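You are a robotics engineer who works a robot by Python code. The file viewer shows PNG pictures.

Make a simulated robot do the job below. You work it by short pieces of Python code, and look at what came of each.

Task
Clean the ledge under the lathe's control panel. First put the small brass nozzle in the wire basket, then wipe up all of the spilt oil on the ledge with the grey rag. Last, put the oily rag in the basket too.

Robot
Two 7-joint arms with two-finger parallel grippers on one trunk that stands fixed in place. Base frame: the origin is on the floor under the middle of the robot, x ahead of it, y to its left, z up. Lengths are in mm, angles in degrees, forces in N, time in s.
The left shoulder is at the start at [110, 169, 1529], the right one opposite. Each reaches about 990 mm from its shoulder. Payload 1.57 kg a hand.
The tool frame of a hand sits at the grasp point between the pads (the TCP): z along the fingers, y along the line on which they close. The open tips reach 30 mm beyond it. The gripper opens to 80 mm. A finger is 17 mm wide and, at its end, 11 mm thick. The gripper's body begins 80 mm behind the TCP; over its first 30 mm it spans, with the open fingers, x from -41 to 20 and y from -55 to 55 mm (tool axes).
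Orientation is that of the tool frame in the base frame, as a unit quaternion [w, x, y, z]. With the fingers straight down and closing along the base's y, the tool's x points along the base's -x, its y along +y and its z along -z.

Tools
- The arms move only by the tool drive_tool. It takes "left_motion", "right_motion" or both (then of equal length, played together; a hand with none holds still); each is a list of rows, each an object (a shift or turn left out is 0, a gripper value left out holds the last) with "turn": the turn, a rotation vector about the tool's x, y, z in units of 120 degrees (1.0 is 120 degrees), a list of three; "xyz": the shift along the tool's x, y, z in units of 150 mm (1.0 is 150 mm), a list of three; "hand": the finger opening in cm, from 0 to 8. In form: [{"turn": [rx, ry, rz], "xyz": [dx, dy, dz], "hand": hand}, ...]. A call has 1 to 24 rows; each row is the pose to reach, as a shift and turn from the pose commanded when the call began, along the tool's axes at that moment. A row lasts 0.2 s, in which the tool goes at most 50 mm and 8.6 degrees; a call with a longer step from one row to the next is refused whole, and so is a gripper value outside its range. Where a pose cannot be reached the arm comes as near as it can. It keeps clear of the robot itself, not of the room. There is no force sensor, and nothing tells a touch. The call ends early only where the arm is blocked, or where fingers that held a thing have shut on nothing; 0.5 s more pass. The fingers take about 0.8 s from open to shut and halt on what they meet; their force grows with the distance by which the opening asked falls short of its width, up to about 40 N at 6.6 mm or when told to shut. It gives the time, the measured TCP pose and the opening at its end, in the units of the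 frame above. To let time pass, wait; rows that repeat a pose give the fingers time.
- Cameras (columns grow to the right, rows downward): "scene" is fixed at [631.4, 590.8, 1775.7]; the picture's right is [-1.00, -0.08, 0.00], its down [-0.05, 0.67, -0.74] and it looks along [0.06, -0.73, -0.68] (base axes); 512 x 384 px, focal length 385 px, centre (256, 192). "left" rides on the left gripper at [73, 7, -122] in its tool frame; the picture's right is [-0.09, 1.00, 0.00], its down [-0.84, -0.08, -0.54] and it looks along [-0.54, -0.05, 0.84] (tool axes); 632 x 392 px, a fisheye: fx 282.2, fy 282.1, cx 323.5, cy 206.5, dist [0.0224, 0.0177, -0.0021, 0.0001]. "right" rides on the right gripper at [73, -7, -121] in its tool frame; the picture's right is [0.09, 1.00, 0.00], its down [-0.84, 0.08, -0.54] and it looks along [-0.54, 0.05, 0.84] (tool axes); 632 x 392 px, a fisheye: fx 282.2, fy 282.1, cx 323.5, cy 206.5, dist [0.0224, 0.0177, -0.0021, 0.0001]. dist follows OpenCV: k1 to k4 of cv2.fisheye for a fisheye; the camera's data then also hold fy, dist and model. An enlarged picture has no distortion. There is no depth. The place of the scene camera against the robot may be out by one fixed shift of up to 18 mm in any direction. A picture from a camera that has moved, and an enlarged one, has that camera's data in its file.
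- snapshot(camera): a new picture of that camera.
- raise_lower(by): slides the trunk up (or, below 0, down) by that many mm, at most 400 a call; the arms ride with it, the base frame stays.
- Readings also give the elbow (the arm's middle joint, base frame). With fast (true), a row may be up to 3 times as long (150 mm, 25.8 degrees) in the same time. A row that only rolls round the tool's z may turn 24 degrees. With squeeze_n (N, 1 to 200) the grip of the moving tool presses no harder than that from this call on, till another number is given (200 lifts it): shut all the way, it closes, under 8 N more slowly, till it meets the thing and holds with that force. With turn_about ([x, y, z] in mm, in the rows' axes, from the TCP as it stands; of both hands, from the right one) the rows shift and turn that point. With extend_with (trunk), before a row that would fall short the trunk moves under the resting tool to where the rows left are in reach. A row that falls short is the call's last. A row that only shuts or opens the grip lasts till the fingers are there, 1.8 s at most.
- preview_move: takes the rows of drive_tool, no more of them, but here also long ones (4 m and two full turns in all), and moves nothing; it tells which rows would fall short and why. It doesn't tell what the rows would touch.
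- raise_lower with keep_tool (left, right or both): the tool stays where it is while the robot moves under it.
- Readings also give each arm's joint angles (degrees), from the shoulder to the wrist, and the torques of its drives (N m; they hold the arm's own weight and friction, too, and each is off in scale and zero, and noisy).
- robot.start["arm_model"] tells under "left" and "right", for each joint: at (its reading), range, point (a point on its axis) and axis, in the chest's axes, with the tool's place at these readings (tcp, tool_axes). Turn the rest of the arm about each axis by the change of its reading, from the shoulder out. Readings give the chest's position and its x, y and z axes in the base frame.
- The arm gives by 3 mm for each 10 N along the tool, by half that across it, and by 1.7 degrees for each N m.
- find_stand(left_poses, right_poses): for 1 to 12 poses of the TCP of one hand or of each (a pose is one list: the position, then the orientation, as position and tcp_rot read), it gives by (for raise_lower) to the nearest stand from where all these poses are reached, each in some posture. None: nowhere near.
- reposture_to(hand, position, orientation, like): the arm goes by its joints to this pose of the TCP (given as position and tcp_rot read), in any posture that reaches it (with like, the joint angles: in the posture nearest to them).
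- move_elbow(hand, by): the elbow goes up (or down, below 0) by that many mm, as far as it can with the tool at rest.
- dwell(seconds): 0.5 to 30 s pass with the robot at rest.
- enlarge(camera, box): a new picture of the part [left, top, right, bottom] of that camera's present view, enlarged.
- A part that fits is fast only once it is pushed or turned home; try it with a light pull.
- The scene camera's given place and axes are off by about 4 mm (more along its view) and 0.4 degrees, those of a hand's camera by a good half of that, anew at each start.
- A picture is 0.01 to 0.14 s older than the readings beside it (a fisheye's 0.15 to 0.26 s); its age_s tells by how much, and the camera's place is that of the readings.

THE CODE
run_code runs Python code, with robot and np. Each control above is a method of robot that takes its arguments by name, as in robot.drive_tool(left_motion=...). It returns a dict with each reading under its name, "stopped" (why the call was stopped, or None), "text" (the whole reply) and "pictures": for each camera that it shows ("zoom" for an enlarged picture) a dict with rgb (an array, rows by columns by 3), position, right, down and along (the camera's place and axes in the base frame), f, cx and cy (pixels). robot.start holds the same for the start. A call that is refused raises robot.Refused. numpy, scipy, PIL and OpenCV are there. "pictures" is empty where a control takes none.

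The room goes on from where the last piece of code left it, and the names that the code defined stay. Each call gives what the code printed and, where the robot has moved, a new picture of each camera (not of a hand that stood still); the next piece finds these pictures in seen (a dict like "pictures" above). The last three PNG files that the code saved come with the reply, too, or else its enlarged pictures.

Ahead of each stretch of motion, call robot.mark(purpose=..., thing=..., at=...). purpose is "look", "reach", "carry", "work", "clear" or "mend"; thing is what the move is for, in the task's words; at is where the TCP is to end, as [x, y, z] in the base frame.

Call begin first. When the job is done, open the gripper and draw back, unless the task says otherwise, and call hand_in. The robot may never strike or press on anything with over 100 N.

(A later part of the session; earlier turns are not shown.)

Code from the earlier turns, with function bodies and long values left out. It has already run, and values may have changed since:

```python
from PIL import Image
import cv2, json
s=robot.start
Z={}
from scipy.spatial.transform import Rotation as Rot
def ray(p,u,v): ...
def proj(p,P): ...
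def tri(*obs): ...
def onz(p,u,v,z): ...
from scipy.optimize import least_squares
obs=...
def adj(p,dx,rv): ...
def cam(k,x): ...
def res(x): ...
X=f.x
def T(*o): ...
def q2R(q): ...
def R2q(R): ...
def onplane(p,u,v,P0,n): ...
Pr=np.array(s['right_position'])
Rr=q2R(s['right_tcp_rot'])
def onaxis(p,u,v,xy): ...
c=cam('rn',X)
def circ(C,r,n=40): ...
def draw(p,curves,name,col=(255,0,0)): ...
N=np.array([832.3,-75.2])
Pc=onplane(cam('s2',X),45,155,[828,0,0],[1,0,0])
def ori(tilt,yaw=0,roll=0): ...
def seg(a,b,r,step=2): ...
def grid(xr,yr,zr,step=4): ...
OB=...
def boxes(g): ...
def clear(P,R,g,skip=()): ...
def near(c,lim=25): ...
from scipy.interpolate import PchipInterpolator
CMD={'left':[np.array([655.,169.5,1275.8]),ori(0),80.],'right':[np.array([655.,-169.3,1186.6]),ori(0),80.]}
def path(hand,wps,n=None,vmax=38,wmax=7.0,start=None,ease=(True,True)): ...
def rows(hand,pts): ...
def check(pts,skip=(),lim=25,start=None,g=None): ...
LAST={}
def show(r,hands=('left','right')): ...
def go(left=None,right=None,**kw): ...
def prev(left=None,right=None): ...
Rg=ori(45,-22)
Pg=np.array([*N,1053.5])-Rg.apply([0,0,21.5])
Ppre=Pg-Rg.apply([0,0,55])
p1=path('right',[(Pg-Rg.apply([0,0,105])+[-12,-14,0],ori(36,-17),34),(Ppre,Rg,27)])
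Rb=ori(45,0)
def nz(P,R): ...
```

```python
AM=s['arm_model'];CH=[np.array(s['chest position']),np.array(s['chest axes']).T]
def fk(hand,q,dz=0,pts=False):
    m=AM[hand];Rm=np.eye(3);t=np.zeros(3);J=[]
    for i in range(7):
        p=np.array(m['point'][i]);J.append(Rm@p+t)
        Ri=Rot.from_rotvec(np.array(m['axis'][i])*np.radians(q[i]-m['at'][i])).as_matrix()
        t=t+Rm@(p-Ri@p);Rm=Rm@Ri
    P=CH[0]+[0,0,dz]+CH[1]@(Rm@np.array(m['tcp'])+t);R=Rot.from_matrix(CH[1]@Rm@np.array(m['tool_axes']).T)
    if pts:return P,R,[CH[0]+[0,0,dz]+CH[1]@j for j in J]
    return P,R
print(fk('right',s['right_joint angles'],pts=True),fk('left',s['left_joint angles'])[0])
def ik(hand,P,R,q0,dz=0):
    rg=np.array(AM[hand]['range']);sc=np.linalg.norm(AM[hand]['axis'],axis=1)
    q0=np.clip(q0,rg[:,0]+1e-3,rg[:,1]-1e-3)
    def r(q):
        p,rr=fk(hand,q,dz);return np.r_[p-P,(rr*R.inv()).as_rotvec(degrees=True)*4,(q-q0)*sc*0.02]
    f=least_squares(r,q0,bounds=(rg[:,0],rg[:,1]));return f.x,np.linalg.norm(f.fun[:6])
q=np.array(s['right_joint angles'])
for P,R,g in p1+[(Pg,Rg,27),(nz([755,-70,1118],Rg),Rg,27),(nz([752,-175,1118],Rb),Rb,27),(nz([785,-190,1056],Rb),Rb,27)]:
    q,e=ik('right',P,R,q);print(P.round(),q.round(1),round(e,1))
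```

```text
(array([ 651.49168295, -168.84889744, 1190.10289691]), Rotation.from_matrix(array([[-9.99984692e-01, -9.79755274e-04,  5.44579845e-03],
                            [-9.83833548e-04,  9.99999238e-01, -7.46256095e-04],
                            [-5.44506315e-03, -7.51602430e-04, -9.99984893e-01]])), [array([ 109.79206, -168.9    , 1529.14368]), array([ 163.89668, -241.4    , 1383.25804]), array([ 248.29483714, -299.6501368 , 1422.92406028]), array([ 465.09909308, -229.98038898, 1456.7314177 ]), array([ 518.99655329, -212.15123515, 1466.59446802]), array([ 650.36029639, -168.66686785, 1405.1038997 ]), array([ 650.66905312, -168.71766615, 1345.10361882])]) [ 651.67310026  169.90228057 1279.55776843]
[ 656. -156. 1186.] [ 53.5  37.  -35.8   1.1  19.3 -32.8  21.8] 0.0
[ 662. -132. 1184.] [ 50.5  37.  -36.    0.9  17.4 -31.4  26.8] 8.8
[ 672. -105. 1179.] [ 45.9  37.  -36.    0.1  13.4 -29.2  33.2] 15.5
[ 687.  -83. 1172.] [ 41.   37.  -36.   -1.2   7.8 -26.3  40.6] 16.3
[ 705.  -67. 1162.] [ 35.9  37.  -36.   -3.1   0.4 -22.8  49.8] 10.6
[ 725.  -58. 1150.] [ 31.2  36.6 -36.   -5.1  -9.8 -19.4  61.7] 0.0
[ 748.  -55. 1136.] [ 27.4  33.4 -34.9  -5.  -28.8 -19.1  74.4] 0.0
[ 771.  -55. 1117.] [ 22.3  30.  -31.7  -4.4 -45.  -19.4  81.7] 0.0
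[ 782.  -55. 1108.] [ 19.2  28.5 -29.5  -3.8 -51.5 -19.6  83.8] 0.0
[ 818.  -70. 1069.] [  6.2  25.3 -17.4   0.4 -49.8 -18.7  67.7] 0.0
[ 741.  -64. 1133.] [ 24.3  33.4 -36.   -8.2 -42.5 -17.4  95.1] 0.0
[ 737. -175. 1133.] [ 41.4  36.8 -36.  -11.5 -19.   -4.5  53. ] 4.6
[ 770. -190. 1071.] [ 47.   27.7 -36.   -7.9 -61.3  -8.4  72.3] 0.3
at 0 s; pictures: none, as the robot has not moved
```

```python
def ikpath(hand,pts,q=None,dz=0,verbose=True):
    q=np.array(q if q is not None else (LAST or s)[hand+'_joint angles']);E=[]
    for P,R,g in pts:
        q,e=ik(hand,P,R,q,dz);E.append(e)
        if verbose:print(np.round(P),q.round(1),round(e,1))
    return q,max(E)
Rg=ori(42,-20);Pg=nz([*N,1053.5],Rg);Ppre=Pg-Rg.apply([0,0,55])
p1=path('right',[([705,-118,1168],ori(16,-5),52),([748,-62,1136],ori(34,-15),32),(Ppre,Rg,27)])
print(len(p1),check(p1),Pg,Ppre)
Rb=ori(42,0)
later=[(Pg,Rg,27),(nz([760,-70,1116],ori(42,-12)),ori(42,-12),16),(nz([758,-150,1114],Rb),Rb,16),(nz([785,-190,1056],Rb),Rb,16)]
ikpath('right',p1+later)
prev(right=p1+later)
print('left')
for tl in (10,20,30):
    ikpath('left',[([700,200,1200],ori(tl/2),70),([760,245,1100],ori(tl),70),([775,250,1056],ori(tl),70),([760,180,1056],ori(tl),0),([760,80,1056],ori(tl),0),([730,0,1180],ori(tl),0),([730,-100,1180],ori(tl),0),([730,-175,1180],ori(tl),0),([755,-175,1090],ori(tl),0)])
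```

```text
9 {'rim': (19.3, 'finger', 8), 'bwall': (20.9, 'finger', 8), 'handle': (13.2, 'finger', 7)} [ 818.7812925   -70.27959286 1069.47761375] [ 784.19855237  -57.69250484 1110.35057915]
[ 663. -161. 1184.] [ 51.4  36.7 -34.3   0.6  18.  -32.4  19.6] 0.0
[ 679. -146. 1179.] [ 50.3  36.4 -35.    0.7  15.1 -30.8  23.2] 0.0
[ 698. -126. 1172.] [ 48.5  35.8 -35.9   0.6  10.3 -28.6  28.6] 0.0
[ 713. -107. 1163.] [ 44.7  36.  -36.   -0.8   6.5 -25.5  34.6] 0.0
[ 725.  -86. 1155.] [ 39.9  35.7 -36.   -2.   -0.4 -22.9  43.4] 0.0
[ 737.  -69. 1145.] [ 35.5  34.3 -36.   -2.6 -11.8 -21.6  54.1] 0.0
[ 754.  -61. 1132.] [ 30.7  32.1 -34.9  -2.9 -26.2 -20.6  64.6] 0.0
[ 773.  -58. 1118.] [ 25.4  29.7 -32.1  -2.7 -39.1 -20.4  71.3] 0.0
[ 784.  -58. 1110.] [ 22.2  28.4 -30.1  -2.3 -45.  -20.3  73.6] 0.0
[ 819.  -70. 1069.] [  8.1  25.4 -17.6   1.4 -43.2 -19.4  59.1] 0.0
[ 746.  -67. 1132.] [ 28.   34.4 -36.   -8.1 -33.8 -14.3  79.5] 0.0
[ 744. -150. 1130.] [ 32.5  35.7 -33.  -12.9 -38.   -4.6  72. ] 0.0
[ 771. -190. 1072.] [ 37.2  30.  -29.9  -9.4 -50.8  -6.5  66.2] 0.0
every row is in reach
left
[ 700  200 1200] [ 42.3  32.2 -26.3   4.4   4.6 -35.5  11.9] 0.0
[ 760  245 1100] [ 15.5  25.8  -4.4   8.4  -0.7 -33.7  -7.3] 1.4
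[ 775  250 1056] [ 15.4  24.2  -4.1   8.5  -1.1 -31.2  -8. ] 18.7
[ 760  180 1056] [  9.   24.2  -4.2   8.5  -2.3 -32.   -1.7] 3.9
[ 760   80 1056] [ -0.4  24.2  -4.3   8.5  -4.  -31.7   7.5] 8.7
[ 730    0 1180] [  4.4  31.  -13.7   4.   -2.6 -33.1  22.4] 0.0
[ 730 -100 1180] [-16.8  28.6  -4.6   8.5  -5.2 -36.   23.7] 16.2
[ 730 -175 1180] [-22.6  28.5  -4.6   8.4  -6.  -34.5  29.2] 42.0
[ 755 -175 1090] [-21.6  25.4  -4.6   8.4  -6.8 -30.4  28.3] 63.5
[ 700  200 1200] [ 48.7  32.9 -30.7   3.9   5.4 -33.3  14.5] 0.0
[ 760  245 1100] [ 41.   26.4 -23.5   4.7  -9.5 -27.1   3.9] 0.0
[ 775  250 1056] [ 28.8  24.2 -14.    6.7  -7.1 -27.1  -3.4] 0.0
[ 760  180 1056] [ 32.9  24.2 -22.6   4.9 -15.6 -25.7   9.6] 0.0
[ 760   80 1056] [ 20.   24.  -20.7   5.6 -18.1 -26.5  18.3] 0.0
[ 730    0 1180] [ 23.1  29.6 -29.    5.4 -12.2 -31.5  32. ] 0.0
[ 730 -100 1180] [ -3.5  28.9 -16.4   7.  -13.6 -32.8  32. ] 0.0
[ 730 -175 1180] [-24.4  28.2  -5.2   8.3 -12.  -32.6  30.4] 19.8
[ 755 -175 1090] [-23.3  25.   -4.9   8.3 -12.4 -28.2  30.1] 42.6
[ 700  200 1200] [ 54.3  33.5 -34.5   3.5   5.8 -31.1  16.8] 0.0
[ 760  245 1100] [ 51.4  26.  -31.1   2.5 -15.9 -21.6  10.5] 0.0
[ 775  250 1056] [ 43.3  23.8 -24.7   3.8 -16.3 -20.9   4.4] 0.0
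[ 760  180 1056] [ 42.9  23.4 -30.4   2.4 -26.5 -20.4  18.8] 0.0
[ 760   80 1056] [ 30.4  23.  -29.5   3.2 -32.2 -21.6  29.4] 0.0
[ 730    0 1180] [ 30.8  30.5 -36.    3.  -18.3 -26.6  41.1] 0.0
[ 730 -100 1180] [  8.6  29.3 -27.3   4.4 -22.7 -28.2  43.4] 0.0
[ 730 -175 1180] [-21.8  28.1  -9.3   7.4 -20.6 -30.1  35.4] 0.1
[ 755 -175 1090] [-25.2  24.4  -5.4   8.2 -19.2 -25.9  33.4] 24.2
at 0 s; pictures: scene
```

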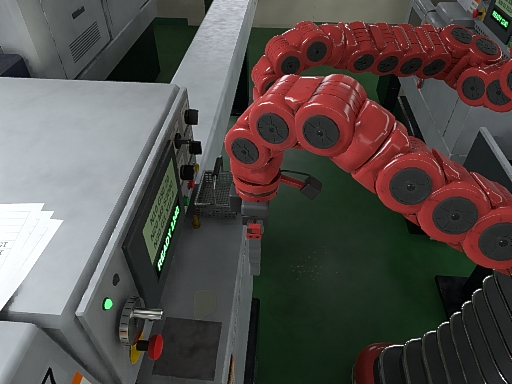

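```python
robot.mark(purpose='reach',thing='small brass nozzle',at=Pg.round(1).tolist())
r=go(right=p1)
Z['rp']=robot.enlarge(camera='right',box=[250,140,400,290])['pictures']['zoom']
print({a:(b if a!='rgb' else b.shape) for a,b in Z['rp'].items()})
draw(Z['rp'],[circ([*N,z],r_) for z,r_ in [(1028,11),(1040,11),(1052,8),(1065.3,4)]],'n2.png')
print(r['chest position'])
```

```text
t 3.7 stopped None
right [782.7, -57.8, 1110.3] err [-1.5 -0.1 -0.1] roterr [-0.2  0.2  0.1] gap 28.0 q [11.2, 18.1, -24.2, 12.7, -54.0, -26.3, 36.6] tau [0.5, 12.29, -3.67, 2.96, -0.8, 0.41, 0.06] elbow [436.1, -50.6, 1256.0]
{'position': array([ 652. ,  -20.1, 1152.3]), 'right': array([ 0.2738,  0.9595, -0.066 ]), 'down': array([ 0.2735, -0.0119,  0.9618]), 'along': array([ 0.9221, -0.2814, -0.2656]), 'f': 1130.8, 'cx': 309.0, 'cy': 278.7, 'age_s': 0.224, 'rgb': (632, 632, 3)}
[5.7, 1.4, 1443.6]
at 4 s; pictures: scene, right, n2.png
```

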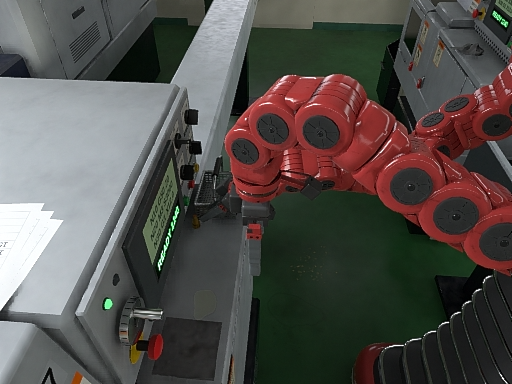

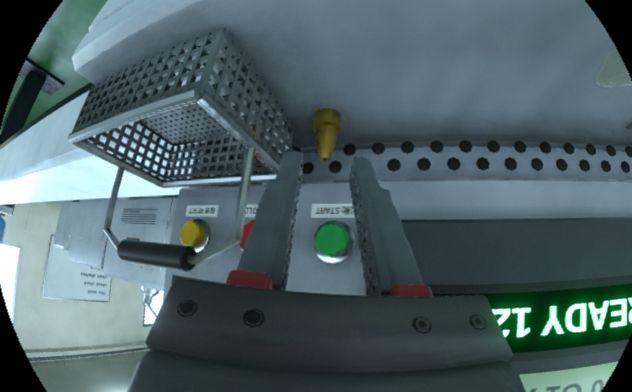

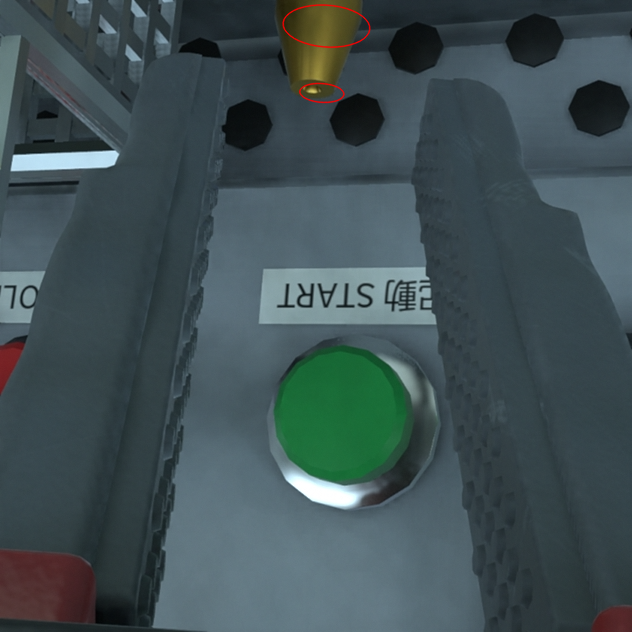

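```python
def meas(hand,r=None):
    r=r or LAST;return np.array(r[hand+'_position']),q2R(r[hand+'_tcp_rot'])
Pm,Rm=meas('right')
Z['rq']=robot.enlarge(camera='right',box=[270,85,380,195])['pictures']['zoom']
print(proj(Z['rp'],Pm+Rm.apply([[8.5,-14,30],[8.5,14,30],[8.5,0,30],[-8.5,14,30],[-8.5,-14,30]])))
print(T(('sn',210,184),('rn',329,410),('l2',493,327),('rp',313,90)))
print(T(('rn',329,410),('rp',313,90)))
Pn=onaxis(Z['rp'],313,90,N);print(Pn,Rm.inv().apply(Pn-Pm))
fing=[Pm+Rm.apply([[8.5,sg*14,-60],[8.5,sg*14,30],[-8.5,sg*14,30],[-8.5,sg*14,-60]]) for sg in (1,-1)]+[Pm+Rm.apply([[8.5,sg*14,30],[8.5,sg*25,30],[8.5,sg*25,0],[8.5,sg*30,0],[8.5,sg*30,-60]]) for sg in (1,-1)]
draw(Z['rq'],fing+[circ([*N,z],r_) for z,r_ in [(1028,11),(1040,11),(1052,8),(1065.3,4)]]+[np.array([[731,-105,1028],[839,-105,1028],[839,-105,1076],[731,-105,1076]])],'n2.png')
```

```text
[[233.78110771  78.96483774]
 [427.08457358  95.78657753]
 [330.8586494   87.41276255]
 [410.44882306 198.61287501]
 [227.34386993 183.55212533]]
(array([ 832.5,  -75.5, 1065.3]), [0.3, 0.4, 0.2, 0.7])
(array([ 831.2,  -75.7, 1066.2]), [0.2, 0.2])
[ 831.8  -76.7 1064.9] [-8.80722138 -0.81304331 68.92714859]
at 4 s; pictures: n2.png
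```

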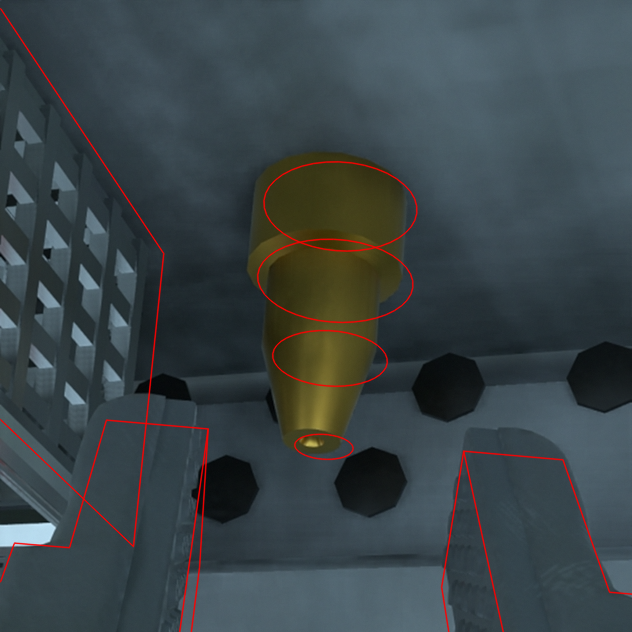

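```python
Pg2=Pg+np.array([1.2,-0.3,0.5])
p=path('right',[(Pg2,Rg,27)],vmax=20)
print(len(p),check(p))
r=go(right=p+[(Pg2,Rg,0)],squeeze_n=20)
Z['t']=robot.enlarge(camera='right',box=[260,100,400,240])['pictures']['zoom']
Z['t2']=robot.enlarge(camera='scene',box=[160,170,260,245])['pictures']['zoom']
```

```text
5 {'rim': (3.0, 'finger', 4), 'bwall': (2.4, 'finger', 4), 'handle': (13.6, 'finger', 1), 'ledge': (14.0, 'finger', 4), 'bezel': (24.0, 'body', 4)}
t 5.9 stopped None
right [818.0, -70.1, 1071.2] err [-2.   0.5  1.2] roterr [ 0.1  0.2 -0.2] gap 19.4 q [9.5, 21.7, -18.4, 6.9, -44.5, -22.2, 47.6] tau [-0.25, 12.04, -2.15, 2.39, -0.49, 0.14, 0.15] elbow [471.6, -74.8, 1262.3]
at 6 s; pictures: scene, right, 028_zoom.png, 029_zoom.png
```

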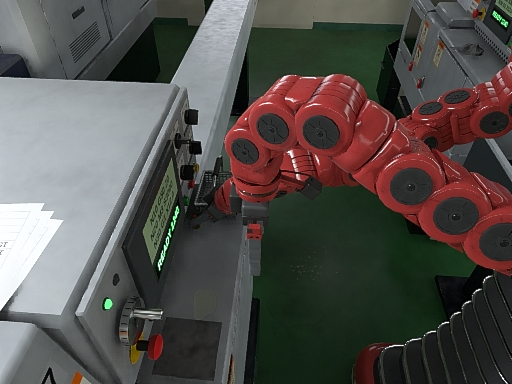

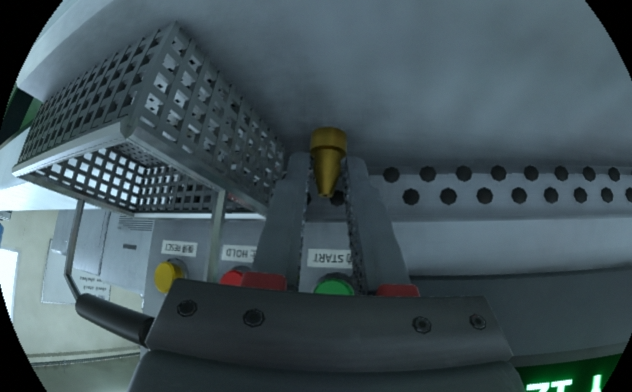

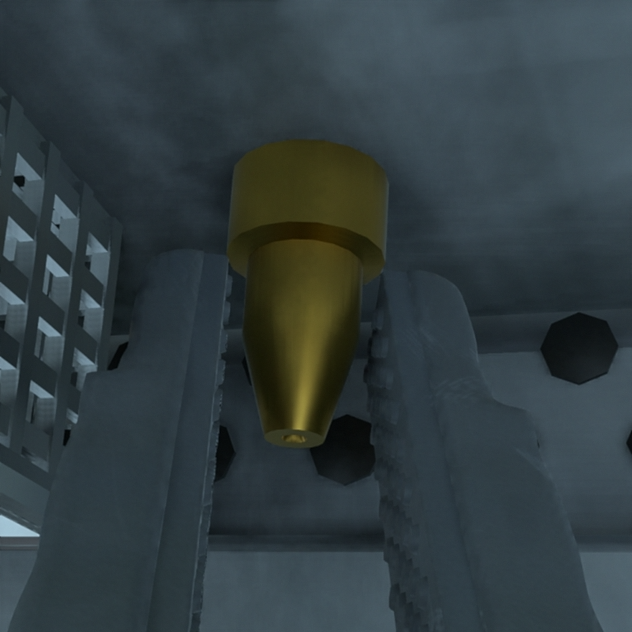

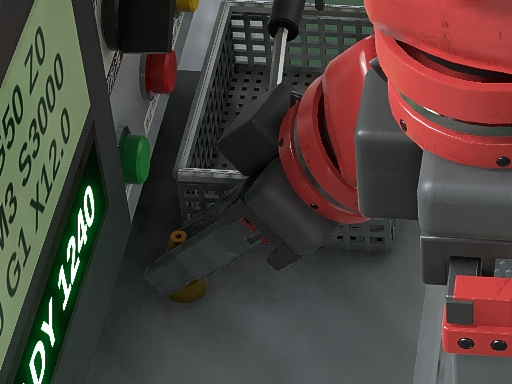

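```python
Pplace=nz([787,-195,1057],Rb)
robot.mark(purpose='carry',thing='small brass nozzle',at=Pplace.round(1).tolist())
u=Rg.apply([0,0,-1])
p=[(Pg2+[0,0,2],Rg,0),(Pg2+[0,0,5]+u*2,Rg,0),(Pg2+[0,0,7]+u*12,Rg,0),(Pg2+[0,0,8]+u*26,Rg,0)]
print(check(p,g=20))
r=go(right=p)
Z['t']=robot.enlarge(camera='right',box=[260,100,400,240])['pictures']['zoom']
Z['t2']=robot.enlarge(camera='scene',box=[165,175,250,239])['pictures']['zoom']
```

```text
{'rim': (6.7, 'finger', 0), 'bwall': (5.7, 'finger', 0), 'handle': (17.2, 'finger', 0), 'ledge': (16.0, 'finger', 0), 'panel': (22.5, 'finger', 3), 'bezel': (22.6, 'finger', 3)}
t 7.7 stopped None
right [803.0, -64.5, 1096.9] err [-0.6  0.1 -0.4] roterr [ 0.1  0.4 -0.1] gap 19.4 q [11.2, 19.9, -21.6, 10.2, -48.4, -24.9, 41.5] tau [-0.11, 14.35, -3.39, 4.75, -0.93, 0.77, 0.16] elbow [458.7, -63.4, 1262.1]
at 8 s; pictures: scene, right, 032_zoom.png, 033_zoom.png
```

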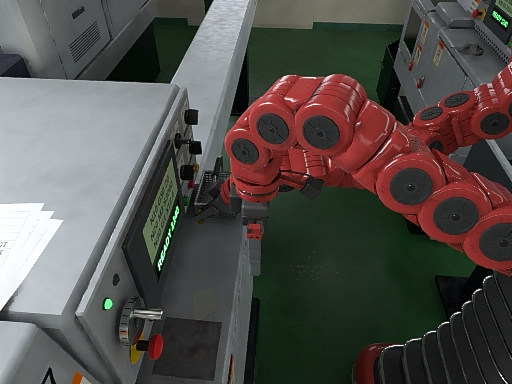

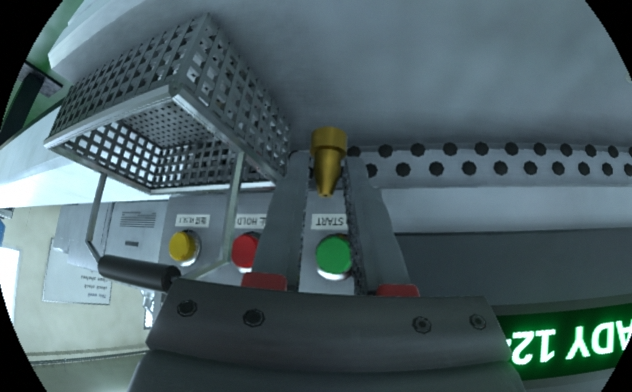

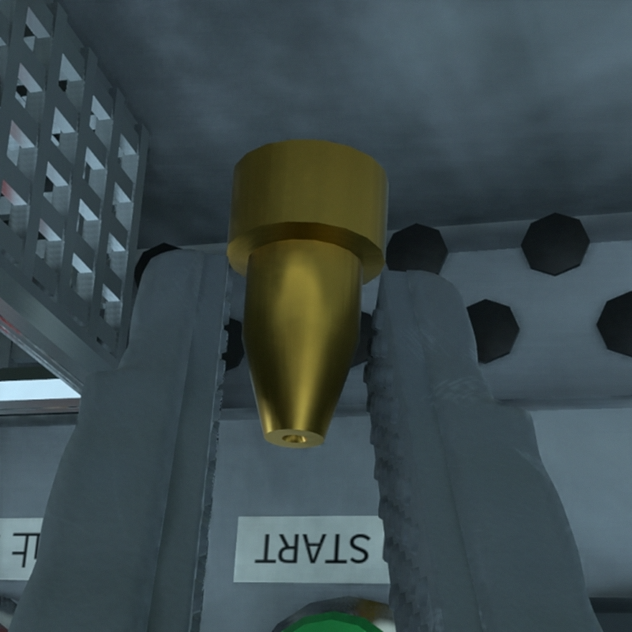

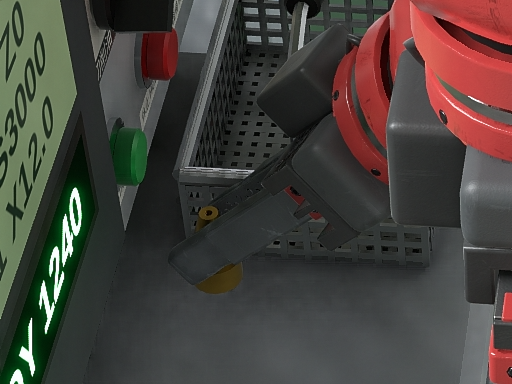

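```python
def W(P,tilt,yaw,g): 
    R=ori(tilt,yaw);return (nz(P,R),R,g)
p=path('right',[W([778,-63,1110],42,-15,0),W([757,-100,1119],42,-8,0),W([757,-150,1116],42,-2,0),W([770,-188,1096],42,0,0),W([787,-195,1066],42,0,0)],vmax=28,ease=(True,True))+[W([788,-195,1060],42,0,0),W([788,-195,1058],42,0,0)]
print(len(p),check(p,g=20))
def nozclear(pts):
    best={}
    for i,(P,R,g) in enumerate(pts):
        C=P+R.apply([0,0,21.5]);Q=np.vstack([circ(C+[0,0,z],r_,16) for z,r_ in [(-27.2,11),(-15,11),(-3,8),(10,4)]])
        for k in ('rim','handle','bwall'):
            O=OB[k];d=(np.linalg.norm(Q[:,None]-O[None,:,:3],axis=2)-O[:,3]).min()
            if k not in best or d<best[k][0]:best[k]=(round(d,1),i)
    return best
print(nozclear(p))
prev(right=p)
```

```text
12 {'rim': (16.0, 'finger', 0), 'bwall': (17.6, 'finger', 0), 'handle': (11.4, 'finger', 3), 'ledge': (18.1, 'finger', 11)}
{'rim': (np.float64(13.4), 4), 'handle': (np.float64(16.7), 4), 'bwall': (np.float64(16.5), 4)}
every row is in reach
at 8 s; pictures: scene
```

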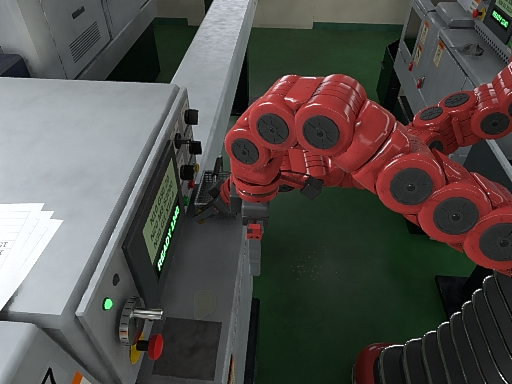

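```python
p=path('right',[W([776,-63,1111],42,-15,0),W([755,-100,1119],42,-8,0),W([756,-150,1116],42,-2,0),W([770,-188,1096],42,0,0),W([787,-195,1066],42,0,0)],vmax=23,ease=(True,True))+[W([788,-195,1060],42,0,0),W([788,-195,1058],42,0,0)]
print(len(p),check(p,g=20),nozclear(p))
r=go(right=p)
Z['t']=robot.enlarge(camera='right',box=[240,80,420,260])['pictures']['zoom']
Z['t2']=robot.enlarge(camera='scene',box=[175,155,260,219])['pictures']['zoom']
Z['t3']=robot.enlarge(camera='left',box=[80,165,180,265])['pictures']['zoom']
```

```text
14 {'rim': (15.1, 'finger', 0), 'bwall': (16.7, 'finger', 0), 'handle': (13.3, 'finger', 3), 'ledge': (18.1, 'finger', 13)} {'rim': (np.float64(13.4), 5), 'handle': (np.float64(18.1), 5), 'bwall': (np.float64(16.5), 5)}
t 10.1 stopped stopped in row 10 (right hand): the held thing left the tool; the commanded pose is now the measured one
right [747.0, -177.7, 1122.7] err [-26.6  17.3  48.7] roterr [-0.   0.2 -0.3] gap 0.0 q [23.6, 11.9, -27.3, 22.5, -39.2, -28.8, -18.8] tau [0.43, 11.74, -4.1, 2.51, 0.56, 0.55, 0.09] elbow [408.1, -119.4, 1230.9]
time: 10.1
left_position: [655.0, 169.8, 1275.7]
left_tcp_rot: [0.0, 0.0, 1.0, 0.0]
left_finger_gap: 79.9
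left_joint angles: [47.3, 37.2, -29.1, 4.9, 21.1, -39.8, 19.7]
left_joint torques: [-0.23, 6.84, 5.23, 4.11, 0.06, -0.01, 0.07]
left_elbow: [471.5, 233.5, 1490.4]
right_position: [747.0, -177.7, 1122.7]
right_tcp_rot: [0.357, 0.002, 0.934, -0.001]
right_finger_gap: 0.0
right_joint angles: [23.6, 11.9, -27.3, 22.5, -39.2, -28.8, -18.8]
right_joint torques: [0.43, 11.74, -4.1, 2.51, 0.56, 0.55, 0.09]
right_elbow: [408.1, -119.4, 1230.9]
right joints allow a turn about the tool's z of: [190.0, -180.0]
trunk travel left (down, up): [-842.0, 48.0]
chest position: [5.0, 0.4, 1441.7]
chest axes: [[1.0, 0.0001, -0.0034], [-0.0001, 1.0, -0.0001], [0.0034, 0.0001, 1.0]]
stopped in row 10 (right hand): the held thing left the tool; the commanded pose is now the measured one
at 10 s; pictures: scene, right, 038_zoom.png, 039_zoom.png, 040_zoom.png
```

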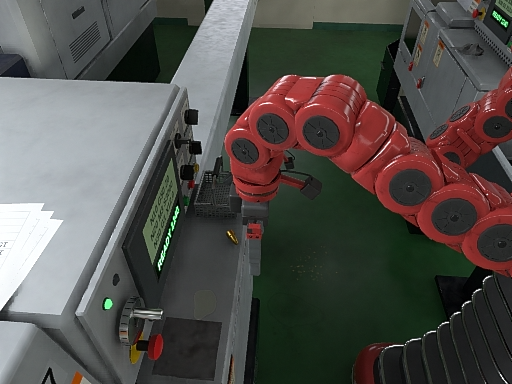

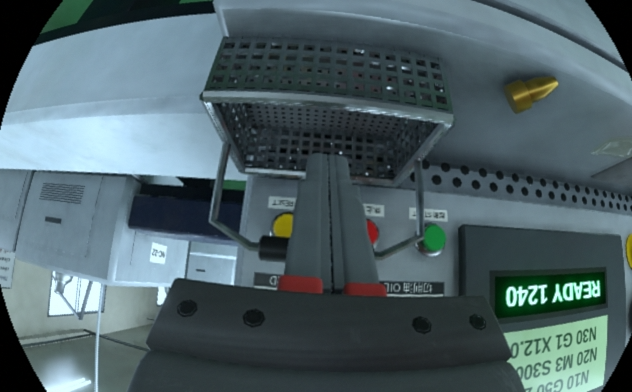

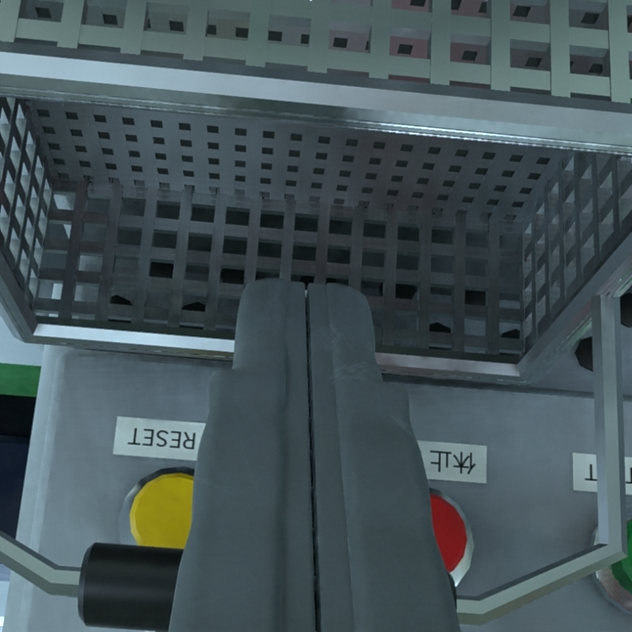

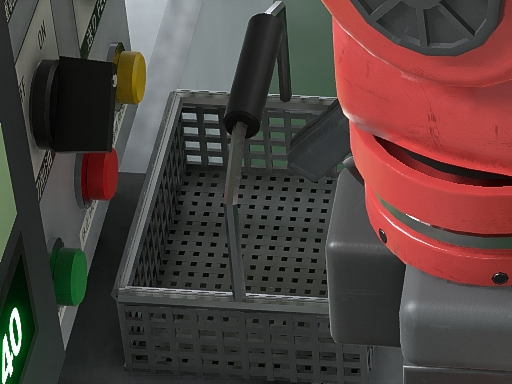

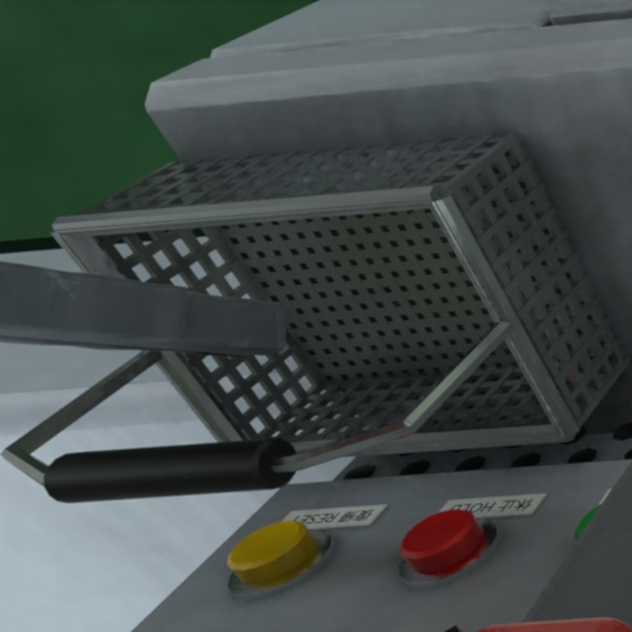

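```python
Pm,Rm=meas('right');CMD['right']=[Pm,Rm,0.]
Z['ra']=robot.enlarge(camera='right',box=[485,50,575,140])['pictures']['zoom']
Z['sa']=robot.enlarge(camera='scene',box=[190,205,275,269])['pictures']['zoom']
Z['la']=robot.enlarge(camera='left',box=[160,140,260,240])['pictures']['zoom']
```

```text
at 10 s; pictures: 042_zoom.png, 043_zoom.png, 044_zoom.png
```

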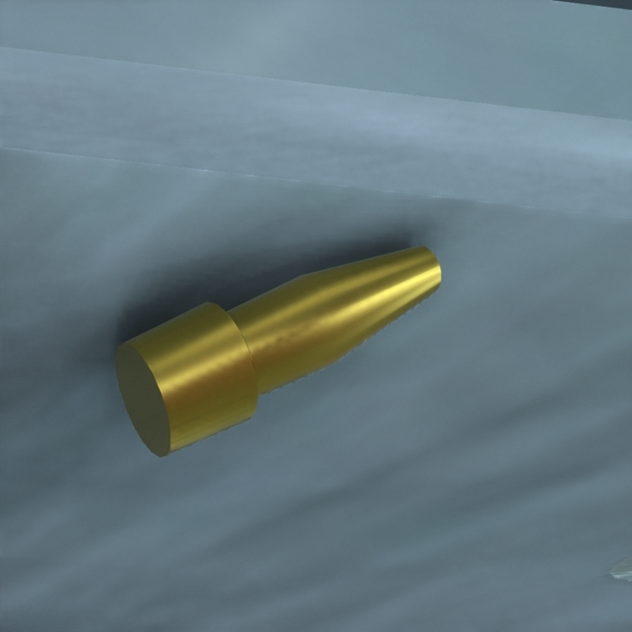

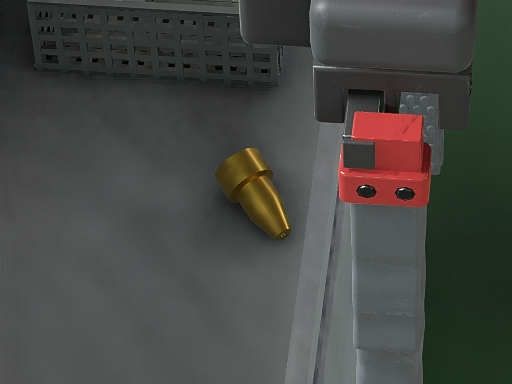

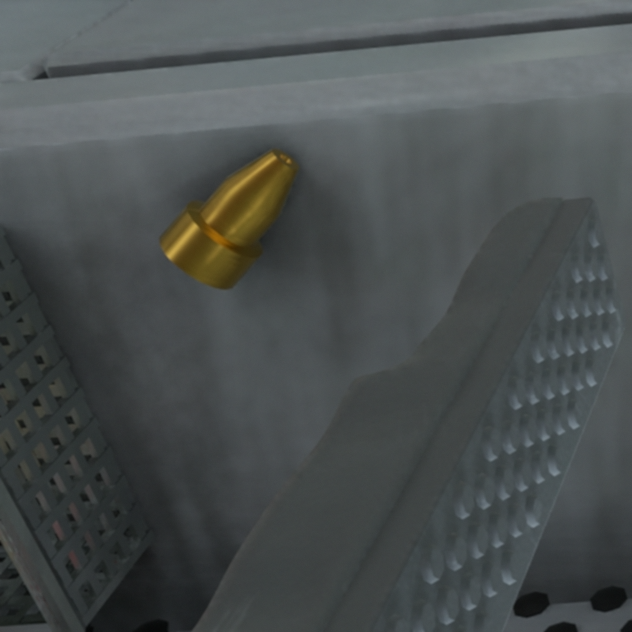

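```python
import time
tip=T(('ra',432,268),('sa',283,234),('la',286,160));base=T(('ra',143,400),('sa',237,163),('la',199,260));print(tip,base)
ax=tip[0]-base[0];print(ax,np.linalg.norm(ax),np.degrees(np.arctan2(ax[1],ax[0])))
time.sleep(1.0)
rr=robot.enlarge(camera='right',box=[485,50,575,140]);Z['ra2']=rr['pictures']['zoom']
def cen(p):
    a=p['rgb'].astype(int);m=(a[...,0]-a[...,2])>25;v,u=np.nonzero(m);return u.mean(),v.mean(),m.sum()
print(cen(Z['ra']),cen(Z['ra2']))
def circ3(C,a,r,n=40):
    a=a/np.linalg.norm(a);e1=np.cross(a,[0,0,1.]);e1/=np.linalg.norm(e1);e2=np.cross(a,e1);t=np.linspace(0,2*np.pi,n)[:,None];return C+r*(np.cos(t)*e1+np.sin(t)*e2)
au=ax/np.linalg.norm(ax)
draw(cam('ra2',X),[circ3(base[0]+au*d,au,r_) for d,r_ in [(0,11),(12,11),(24,8),(38,4)]],'n3.png')
```

```text
(array([ 719. ,  -19. , 1030.3]), [0.8, 0.5, 0.8]) (array([ 742.1,  -48.4, 1039.2]), [0.3, 0.9, 1.0])
[-23.1  29.4  -8.9] 38.43409944307272 128.1572265873691
(np.float64(275.5567118758688), np.float64(339.0546643122816), np.int64(26617)) (np.float64(275.71571185479297), np.float64(339.0784269238041), np.int64(26445))
at 10 s; pictures: n3.png
```

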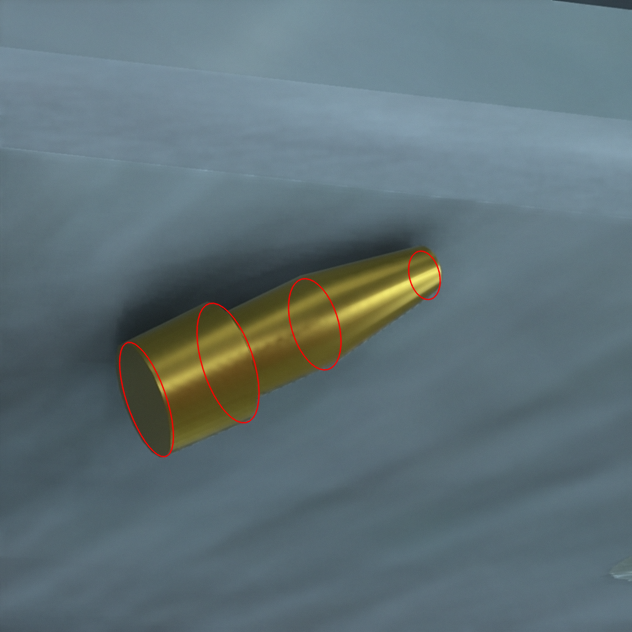

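```python
Cc=base[0]+6.5*au;print(Cc)
OFF=np.array([1.,0,23.])
def W2(P,tilt,yaw,g):
    R=ori(tilt,yaw);return (np.array(P,float)-R.apply(OFF),R,g)
G2=W2(Cc,20,-51,44);print(G2[0],'lowest',(G2[0]+G2[1].apply([10,0,30])))
pre2=(G2[0]+G2[1].apply([0,0,-32]),G2[1],44)
p=path('right',[W2([752,-135,1112],34,-14,20),W2([736,-72,1104],24,-38,44),pre2],vmax=30)
print(len(p),check(p+[G2],start=CMD['right']))
q,e=ikpath('right',p+[G2]);print(np.round(fk('right',q,pts=True)[2]))
prev(right=p+[G2,W2([735,-50,1105],22,-45,22),W2([755,-150,1110],28,-15,22),W2([780,-190,1045],30,0,22)])
```

```text
[ 738.19331291  -43.4278528  1037.69482619]
[ 733.83415488  -38.04474094 1059.64977661] lowest [ 734.37768512  -38.71594488 1028.03879655]
10 {'rim': (20.8, 'finger', 5), 'bwall': (23.3, 'finger', 5), 'handle': (14.8, 'finger', 3), 'ledge': (0.9, 'finger', 10), 'front': (11.9, 'finger', 10)}
[ 746. -170. 1125.] [ 29.   14.  -29.5  23.3 -42.3 -32.3 -21.6] 0.0
[ 744. -154. 1129.] [ 25.5  15.1 -29.1  22.6 -47.  -33.  -13.3] 0.0
[ 741. -136. 1132.] [ 21.5  16.3 -28.2  21.5 -50.6 -34.   -2.6] 0.0
[ 738. -118. 1131.] [ 18.1  17.4 -27.   20.2 -52.1 -35.1   8.1] 0.0
[ 735. -102. 1130.] [ 15.2  18.5 -25.7  19.  -51.8 -36.1  18.6] 0.0
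[ 732.  -86. 1128.] [ 12.4  19.6 -24.1  17.6 -49.8 -37.2  29.1] 0.0
[ 730.  -69. 1126.] [  9.5  20.7 -22.2  16.2 -46.2 -38.   39.8] 0.0
[ 728.  -51. 1115.] [  6.   21.7 -19.6  14.5 -40.8 -38.1  51.1] 0.0
[ 727.  -37. 1099.] [  2.4  22.5 -16.8  12.7 -35.4 -37.4  60.5] 0.0
[ 727.  -30. 1090.] [  0.2  22.9 -15.1  11.7 -32.3 -36.8  65.2] 0.0
[ 734.  -38. 1060.] [ -2.2  23.2 -11.9   9.6 -28.2 -34.2  67.3] 0.0
[[ 110. -169. 1529.]
 [ 200. -165. 1383.]
 [ 297. -129. 1346.]
 [ 492.  -29. 1276.]
 [ 542.   -8. 1295.]
 [ 688.   19. 1262.]
 [ 700.    3. 1205.]]
every row is in reach
at 10 s; pictures: scene
```

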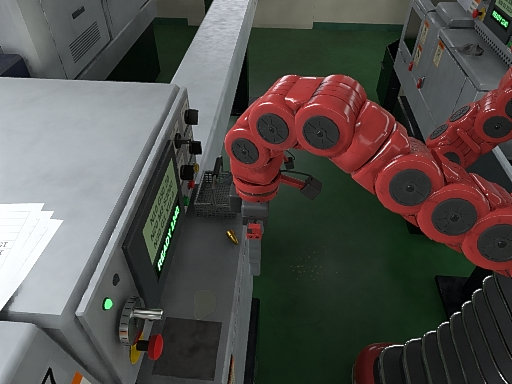

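```python
robot.mark(purpose='mend',thing='small brass nozzle',at=G2[0].round(1).tolist())
r=go(right=p)
Z['rb']=robot.enlarge(camera='right',box=[250,70,410,230])['pictures']['zoom']
draw(Z['rb'],[circ3(base[0]+au*d,au,r_) for d,r_ in [(0,11),(12,11),(24,8),(38,4)]],'n3.png')
Z['lb']=robot.enlarge(camera='left',box=[120,120,240,240])['pictures']['zoom']
Pm,Rm=meas('right')
def fingers(Pm,Rm,g):
    h=g/2
    return [Pm+Rm.apply([[8.5,sg*h,-60],[8.5,sg*h,30],[-8.5,sg*h,30],[-8.5,sg*h,-60]]) for sg in (1,-1)]+[Pm+Rm.apply([[8.5,sg*h,30],[8.5,sg*(h+11),30],[8.5,sg*(h+11),0],[8.5,sg*(h+16),0],[8.5,sg*(h+16),-60]]) for sg in (1,-1)]
draw(cam('lb',X),fingers(Pm,Rm,r['right_finger_gap']),'n4.png')
```

```text
t 12.7 stopped None
right [725.2, -29.5, 1091.3] err [-1.7  0.   1.6] roterr [0.  0.1 0.1] gap 44.1 q [-1.3, 25.3, -14.5, 7.3, -27.1, -33.8, 73.5] tau [0.4, 14.44, -0.84, 3.24, -0.69, -0.02, 0.07] elbow [485.8, -37.2, 1320.9]
at 13 s; pictures: scene, right, n3.png, n4.png
```

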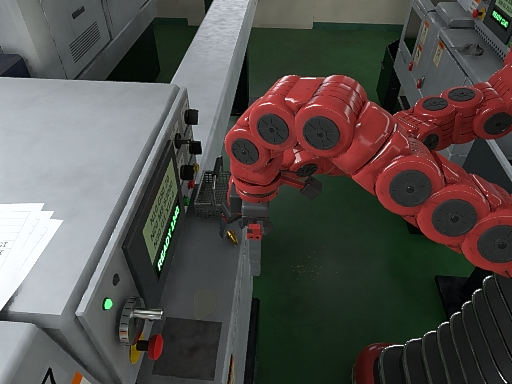

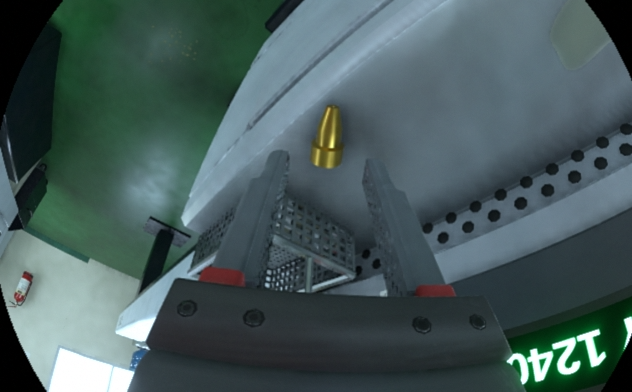

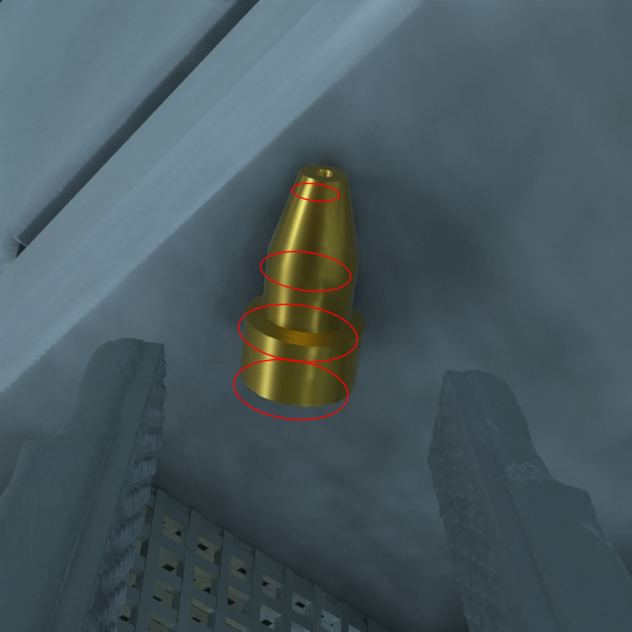

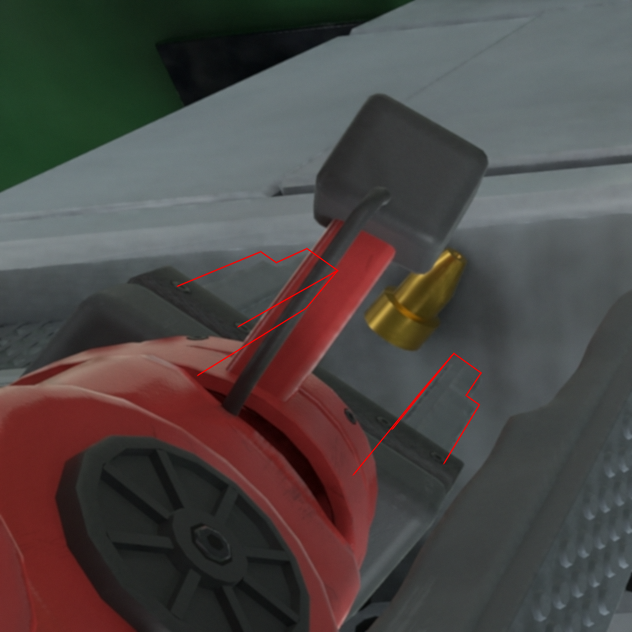

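```python
def cam(k,x):
    p=Z[k] if isinstance(k,str) else k[1];i={'s':0,'r':6,'l':12}[k[0]]
    M=np.stack([p['right'],p['down'],p['along']],1) if i else np.eye(3)
    return adj(p,M@x[i:i+3],M@x[i+3:i+6])
obs['ntip'].append(('rp',313,90))
obs['ntip2']=[('ra',432,268),('sa',283,234),('la',286,160),('rb',324,173)]
obs['nbase2']=[('ra',143,400),('sa',237,163),('la',199,260),('rb',299,377)]
Pp=np.array([782.7,-57.8,1110.3]);Rp=Rot.from_rotvec([-0.2,0.2,0.1],degrees=True)*Rg
Pl=np.array(s['left_position']);Rl=q2R(s['left_tcp_rot'])
known=[('rp',327,68.5,Pp+Rp.apply([8.5,0,30])),('rb',304,357,Pm+Rm.apply([8.5,0,30])),('l4',173,192,Pl+Rl.apply([8.5,-41,30])),('l4',472,164,Pl+Rl.apply([8.5,41,30]))]
def res2(x):
    r=list(res(x))
    for k,u,v,P in known:
        o,d=ray(cam(k,x),u,v);r+=list(np.cross(P-o,d)/0.8)
    return np.array(r)
f=least_squares(res2,np.zeros(18));X=f.x;print(X.round(2).reshape(3,6),f.cost,f.fun[-12:].round(1))
for n,o in obs.items(): print(n,T(*o))
for k,u,v,P in known: print(k,u,v,proj(cam(k,X),P).round(1))
```

```text
[[-8.99  8.97  1.01 -0.12 -0.15 -0.22]
 [-0.15  2.5   0.45  0.09  0.03 -0.27]
 [ 0.39 -0.33 -0.51 -0.14  0.01  0.2 ]] 21.074732472778514 [-0.3  0.5 -0.9  1.7 -0.7  1.5 -0.2 -0.8  0.2 -0.2 -0.4 -0.2]
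ntip (array([ 833.7,  -76. , 1066. ]), [0.8, 0.6, 0.4, 1.4])
ragA (array([ 727.5,  193. , 1028.5]), [0.3, 0.8, 0.5])
ragB (array([ 846.6,  190.5, 1029.5]), [0.4, 0.6, 0.6])
ragC (array([ 724.8,  311.4, 1030.2]), [0.1, 0.4, 0.4])
ragD (array([ 845.8,  309.8, 1030.6]), [0.1, 0.1])
bfar+ (array([ 838.7, -105.9, 1077.9]), [0.6, 0.7, 0.3])
hb+ (array([ 784.8, -106.4, 1135.2]), [0.1, 0.6, 0.5])
hb- (array([ 785. , -244.3, 1134. ]), [0.7, 0.4, 0.5])
hr+ (array([ 786.4, -106.9, 1078.6]), [0.6, 0.6, 0.1])
ntip2 (array([ 720. ,  -18.6, 1030.4]), [0.2, 0.5, 0.6, 0.8])
nbase2 (array([ 743.3,  -48.2, 1039.4]), [0.7, 1.0, 0.4, 0.7])
rp 327 68.5 [[332.4  71.3]]
rb 304 357 [[292.9 360.4]]
l4 173 192 [[173.  189.7]]
l4 472 164 [[472.5 162.8]]
at 13 s; pictures: none, as the robot has not moved
```

```python
tip=T(*obs['ntip2'])[0];base=T(*obs['nbase2'])[0];au=(tip-base)/np.linalg.norm(tip-base);Cc=base+6.5*au
OFF=np.array([0,0,23.])
G2=W2(Cc+[0.8,0,-0.5],20,-51,44)
p=path('right',[G2],vmax=16)
r=go(right=p+[(G2[0],G2[1],0)],squeeze_n=25)
Pm,Rm=meas('right');print('collar in tool',Rm.inv().apply(Cc-Pm))
Z['rc']=robot.enlarge(camera='right',box=[260,90,400,230])['pictures']['zoom']
Z['sc']=robot.enlarge(camera='scene',box=[190,195,275,259])['pictures']['zoom']
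Z['lc']=robot.enlarge(camera='left',box=[160,140,240,220])['pictures']['zoom']
```

```text
t 15.2 stopped None
right [735.0, -35.5, 1060.5] err [-0.2  1.6  1.5] roterr [0.2 0.2 0.2] gap 20.6 q [-3.8, 26.4, -11.5, 4.0, -23.5, -30.4, 75.6] tau [1.05, 5.68, 2.06, -4.91, -0.35, -1.1, 0.11] elbow [496.4, -43.3, 1321.0]
collar in tool [-0.60074148 -1.46471874 24.24424918]
at 15 s; pictures: scene, right, 053_zoom.png, 054_zoom.png, 055_zoom.png
```

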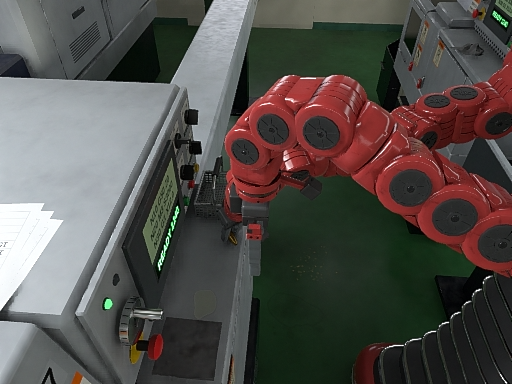

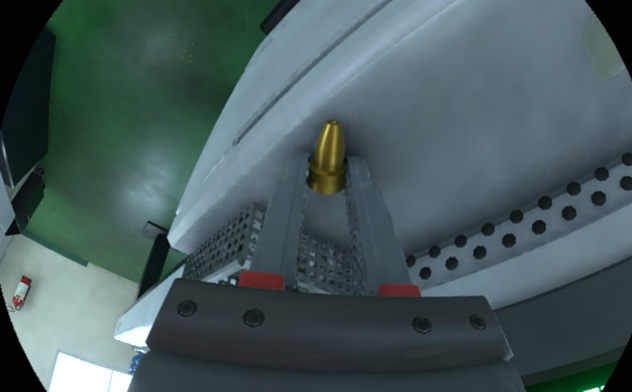

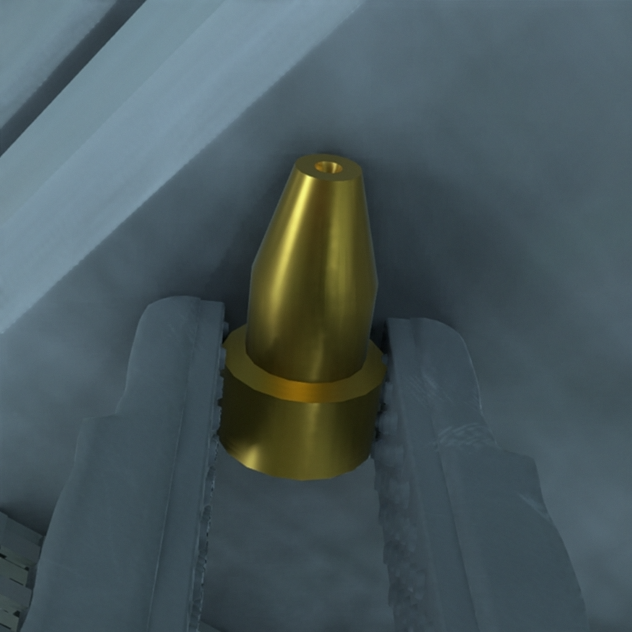

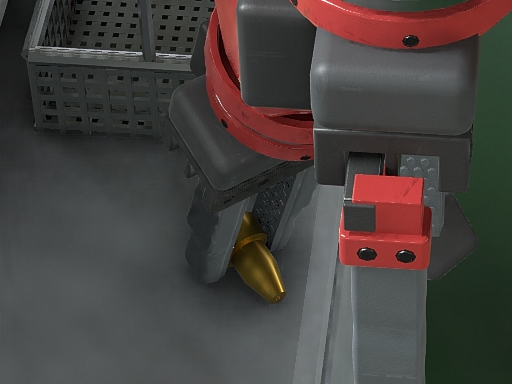

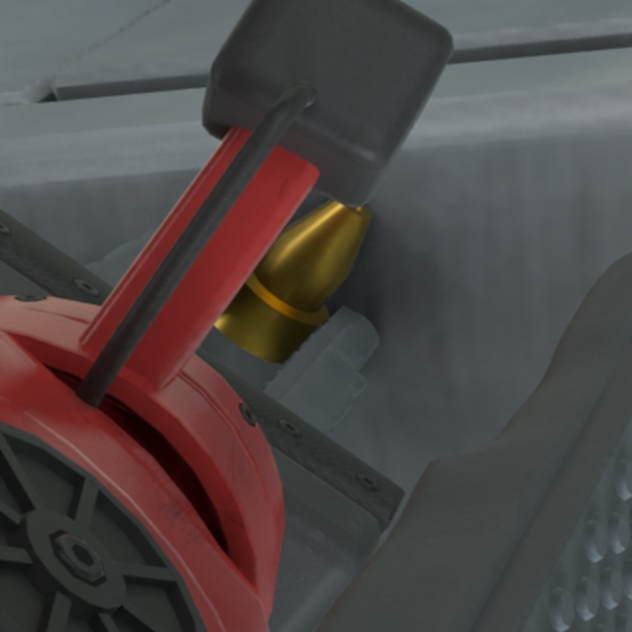

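```python
Cl=Rm.inv().apply(Cc-Pm);Cl[1]=0;al=Rm.inv().apply(au)
NQ=np.vstack([circ3(Cl+al*(d-6.5),al,r_,16) for d,r_ in [(0,11),(12,11),(24,8),(38,4)]])
def nozclear(pts):
    best={}
    for i,(P,R,g) in enumerate(pts):
        Q=P+R.apply(NQ)
        for k in ('rim','handle','bwall'):
            O=OB[k];d=(np.linalg.norm(Q[:,None]-O[None,:,:3],axis=2)-O[:,3]).min()
            if k not in best or d<best[k][0]:best[k]=(round(d,1),i)
    return best,Q[:,2].min()
p=path('right',[W2([740,-46,1080],21,-46,0),W2([748,-82,1108],25,-31,0),W2([757,-130,1110],28,-16,0),W2([775,-180,1102],30,-5,0),W2([779,-192,1075],29,-3,0),W2([778,-193,1053],28,-3,0)],vmax=22,wmax=6)+[W2([778,-193,1048.5],28,-3,0),W2([778,-193,1047],28,-3,0)]
print(len(p),check(p,g=21),nozclear(p));print(near(clear(p[-1][0],p[-1][1],38)))
prev(right=p)
```

```text
16 {'rim': (13.4, 'finger', 15), 'bwall': (17.3, 'finger', 15), 'handle': (10.1, 'finger', 7), 'ledge': (8.4, 'finger', 0), 'front': (24.4, 'finger', 0)} ({'rim': (np.float64(14.5), 11), 'handle': (np.float64(17.9), 6), 'bwall': (np.float64(16.4), 13)}, np.float64(1030.8627810870034))
{'rim': (12.3, 'finger'), 'bwall': (16.2, 'finger'), 'handle': (13.0, 'body'), 'ledge': (8.9, 'finger')}
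every row is in reach
at 15 s; pictures: scene
```

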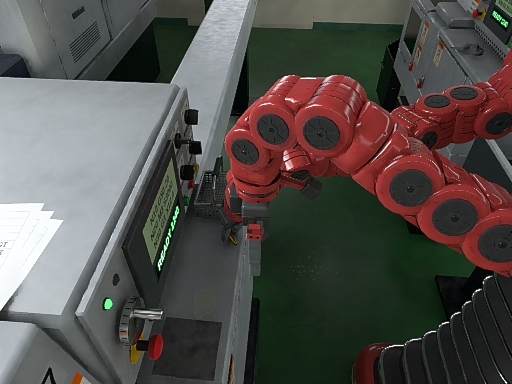

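```python
p=path('right',[W2([739,-46,1080],21,-46,0),W2([746,-82,1108],25,-31,0),W2([754,-130,1110],28,-16,0),W2([773,-180,1102],30,-5,0),W2([779,-192,1075],29,-3,0),W2([778,-193,1053],28,-3,0)],vmax=22,wmax=6)+[W2([778,-193,1048.5],28,-3,0),W2([778,-193,1047],28,-3,0)]
robot.mark(purpose='carry',thing='small brass nozzle',at=p[-1][0].round(1).tolist())
r=go(right=p)
Z['t']=robot.enlarge(camera='right',box=[240,80,420,260])['pictures']['zoom']
Z['t2']=robot.enlarge(camera='scene',box=[175,160,260,224])['pictures']['zoom']
Z['t3']=robot.enlarge(camera='left',box=[80,165,180,265])['pictures']['zoom']
```

```text
t 18.8 stopped None
right [766.6, -193.2, 1067.2] err [-0.6 -0.8 -0.1] roterr [ 0.2 -0.1 -0.1] gap 20.6 q [36.4, 17.5, -26.7, 12.5, -31.9, -27.9, 0.6] tau [0.0, 9.67, -3.75, 1.93, -0.01, -0.06, 0.08] elbow [454.5, -178.3, 1256.0]
at 19 s; pictures: scene, right, 060_zoom.png, 061_zoom.png, 062_zoom.png
```

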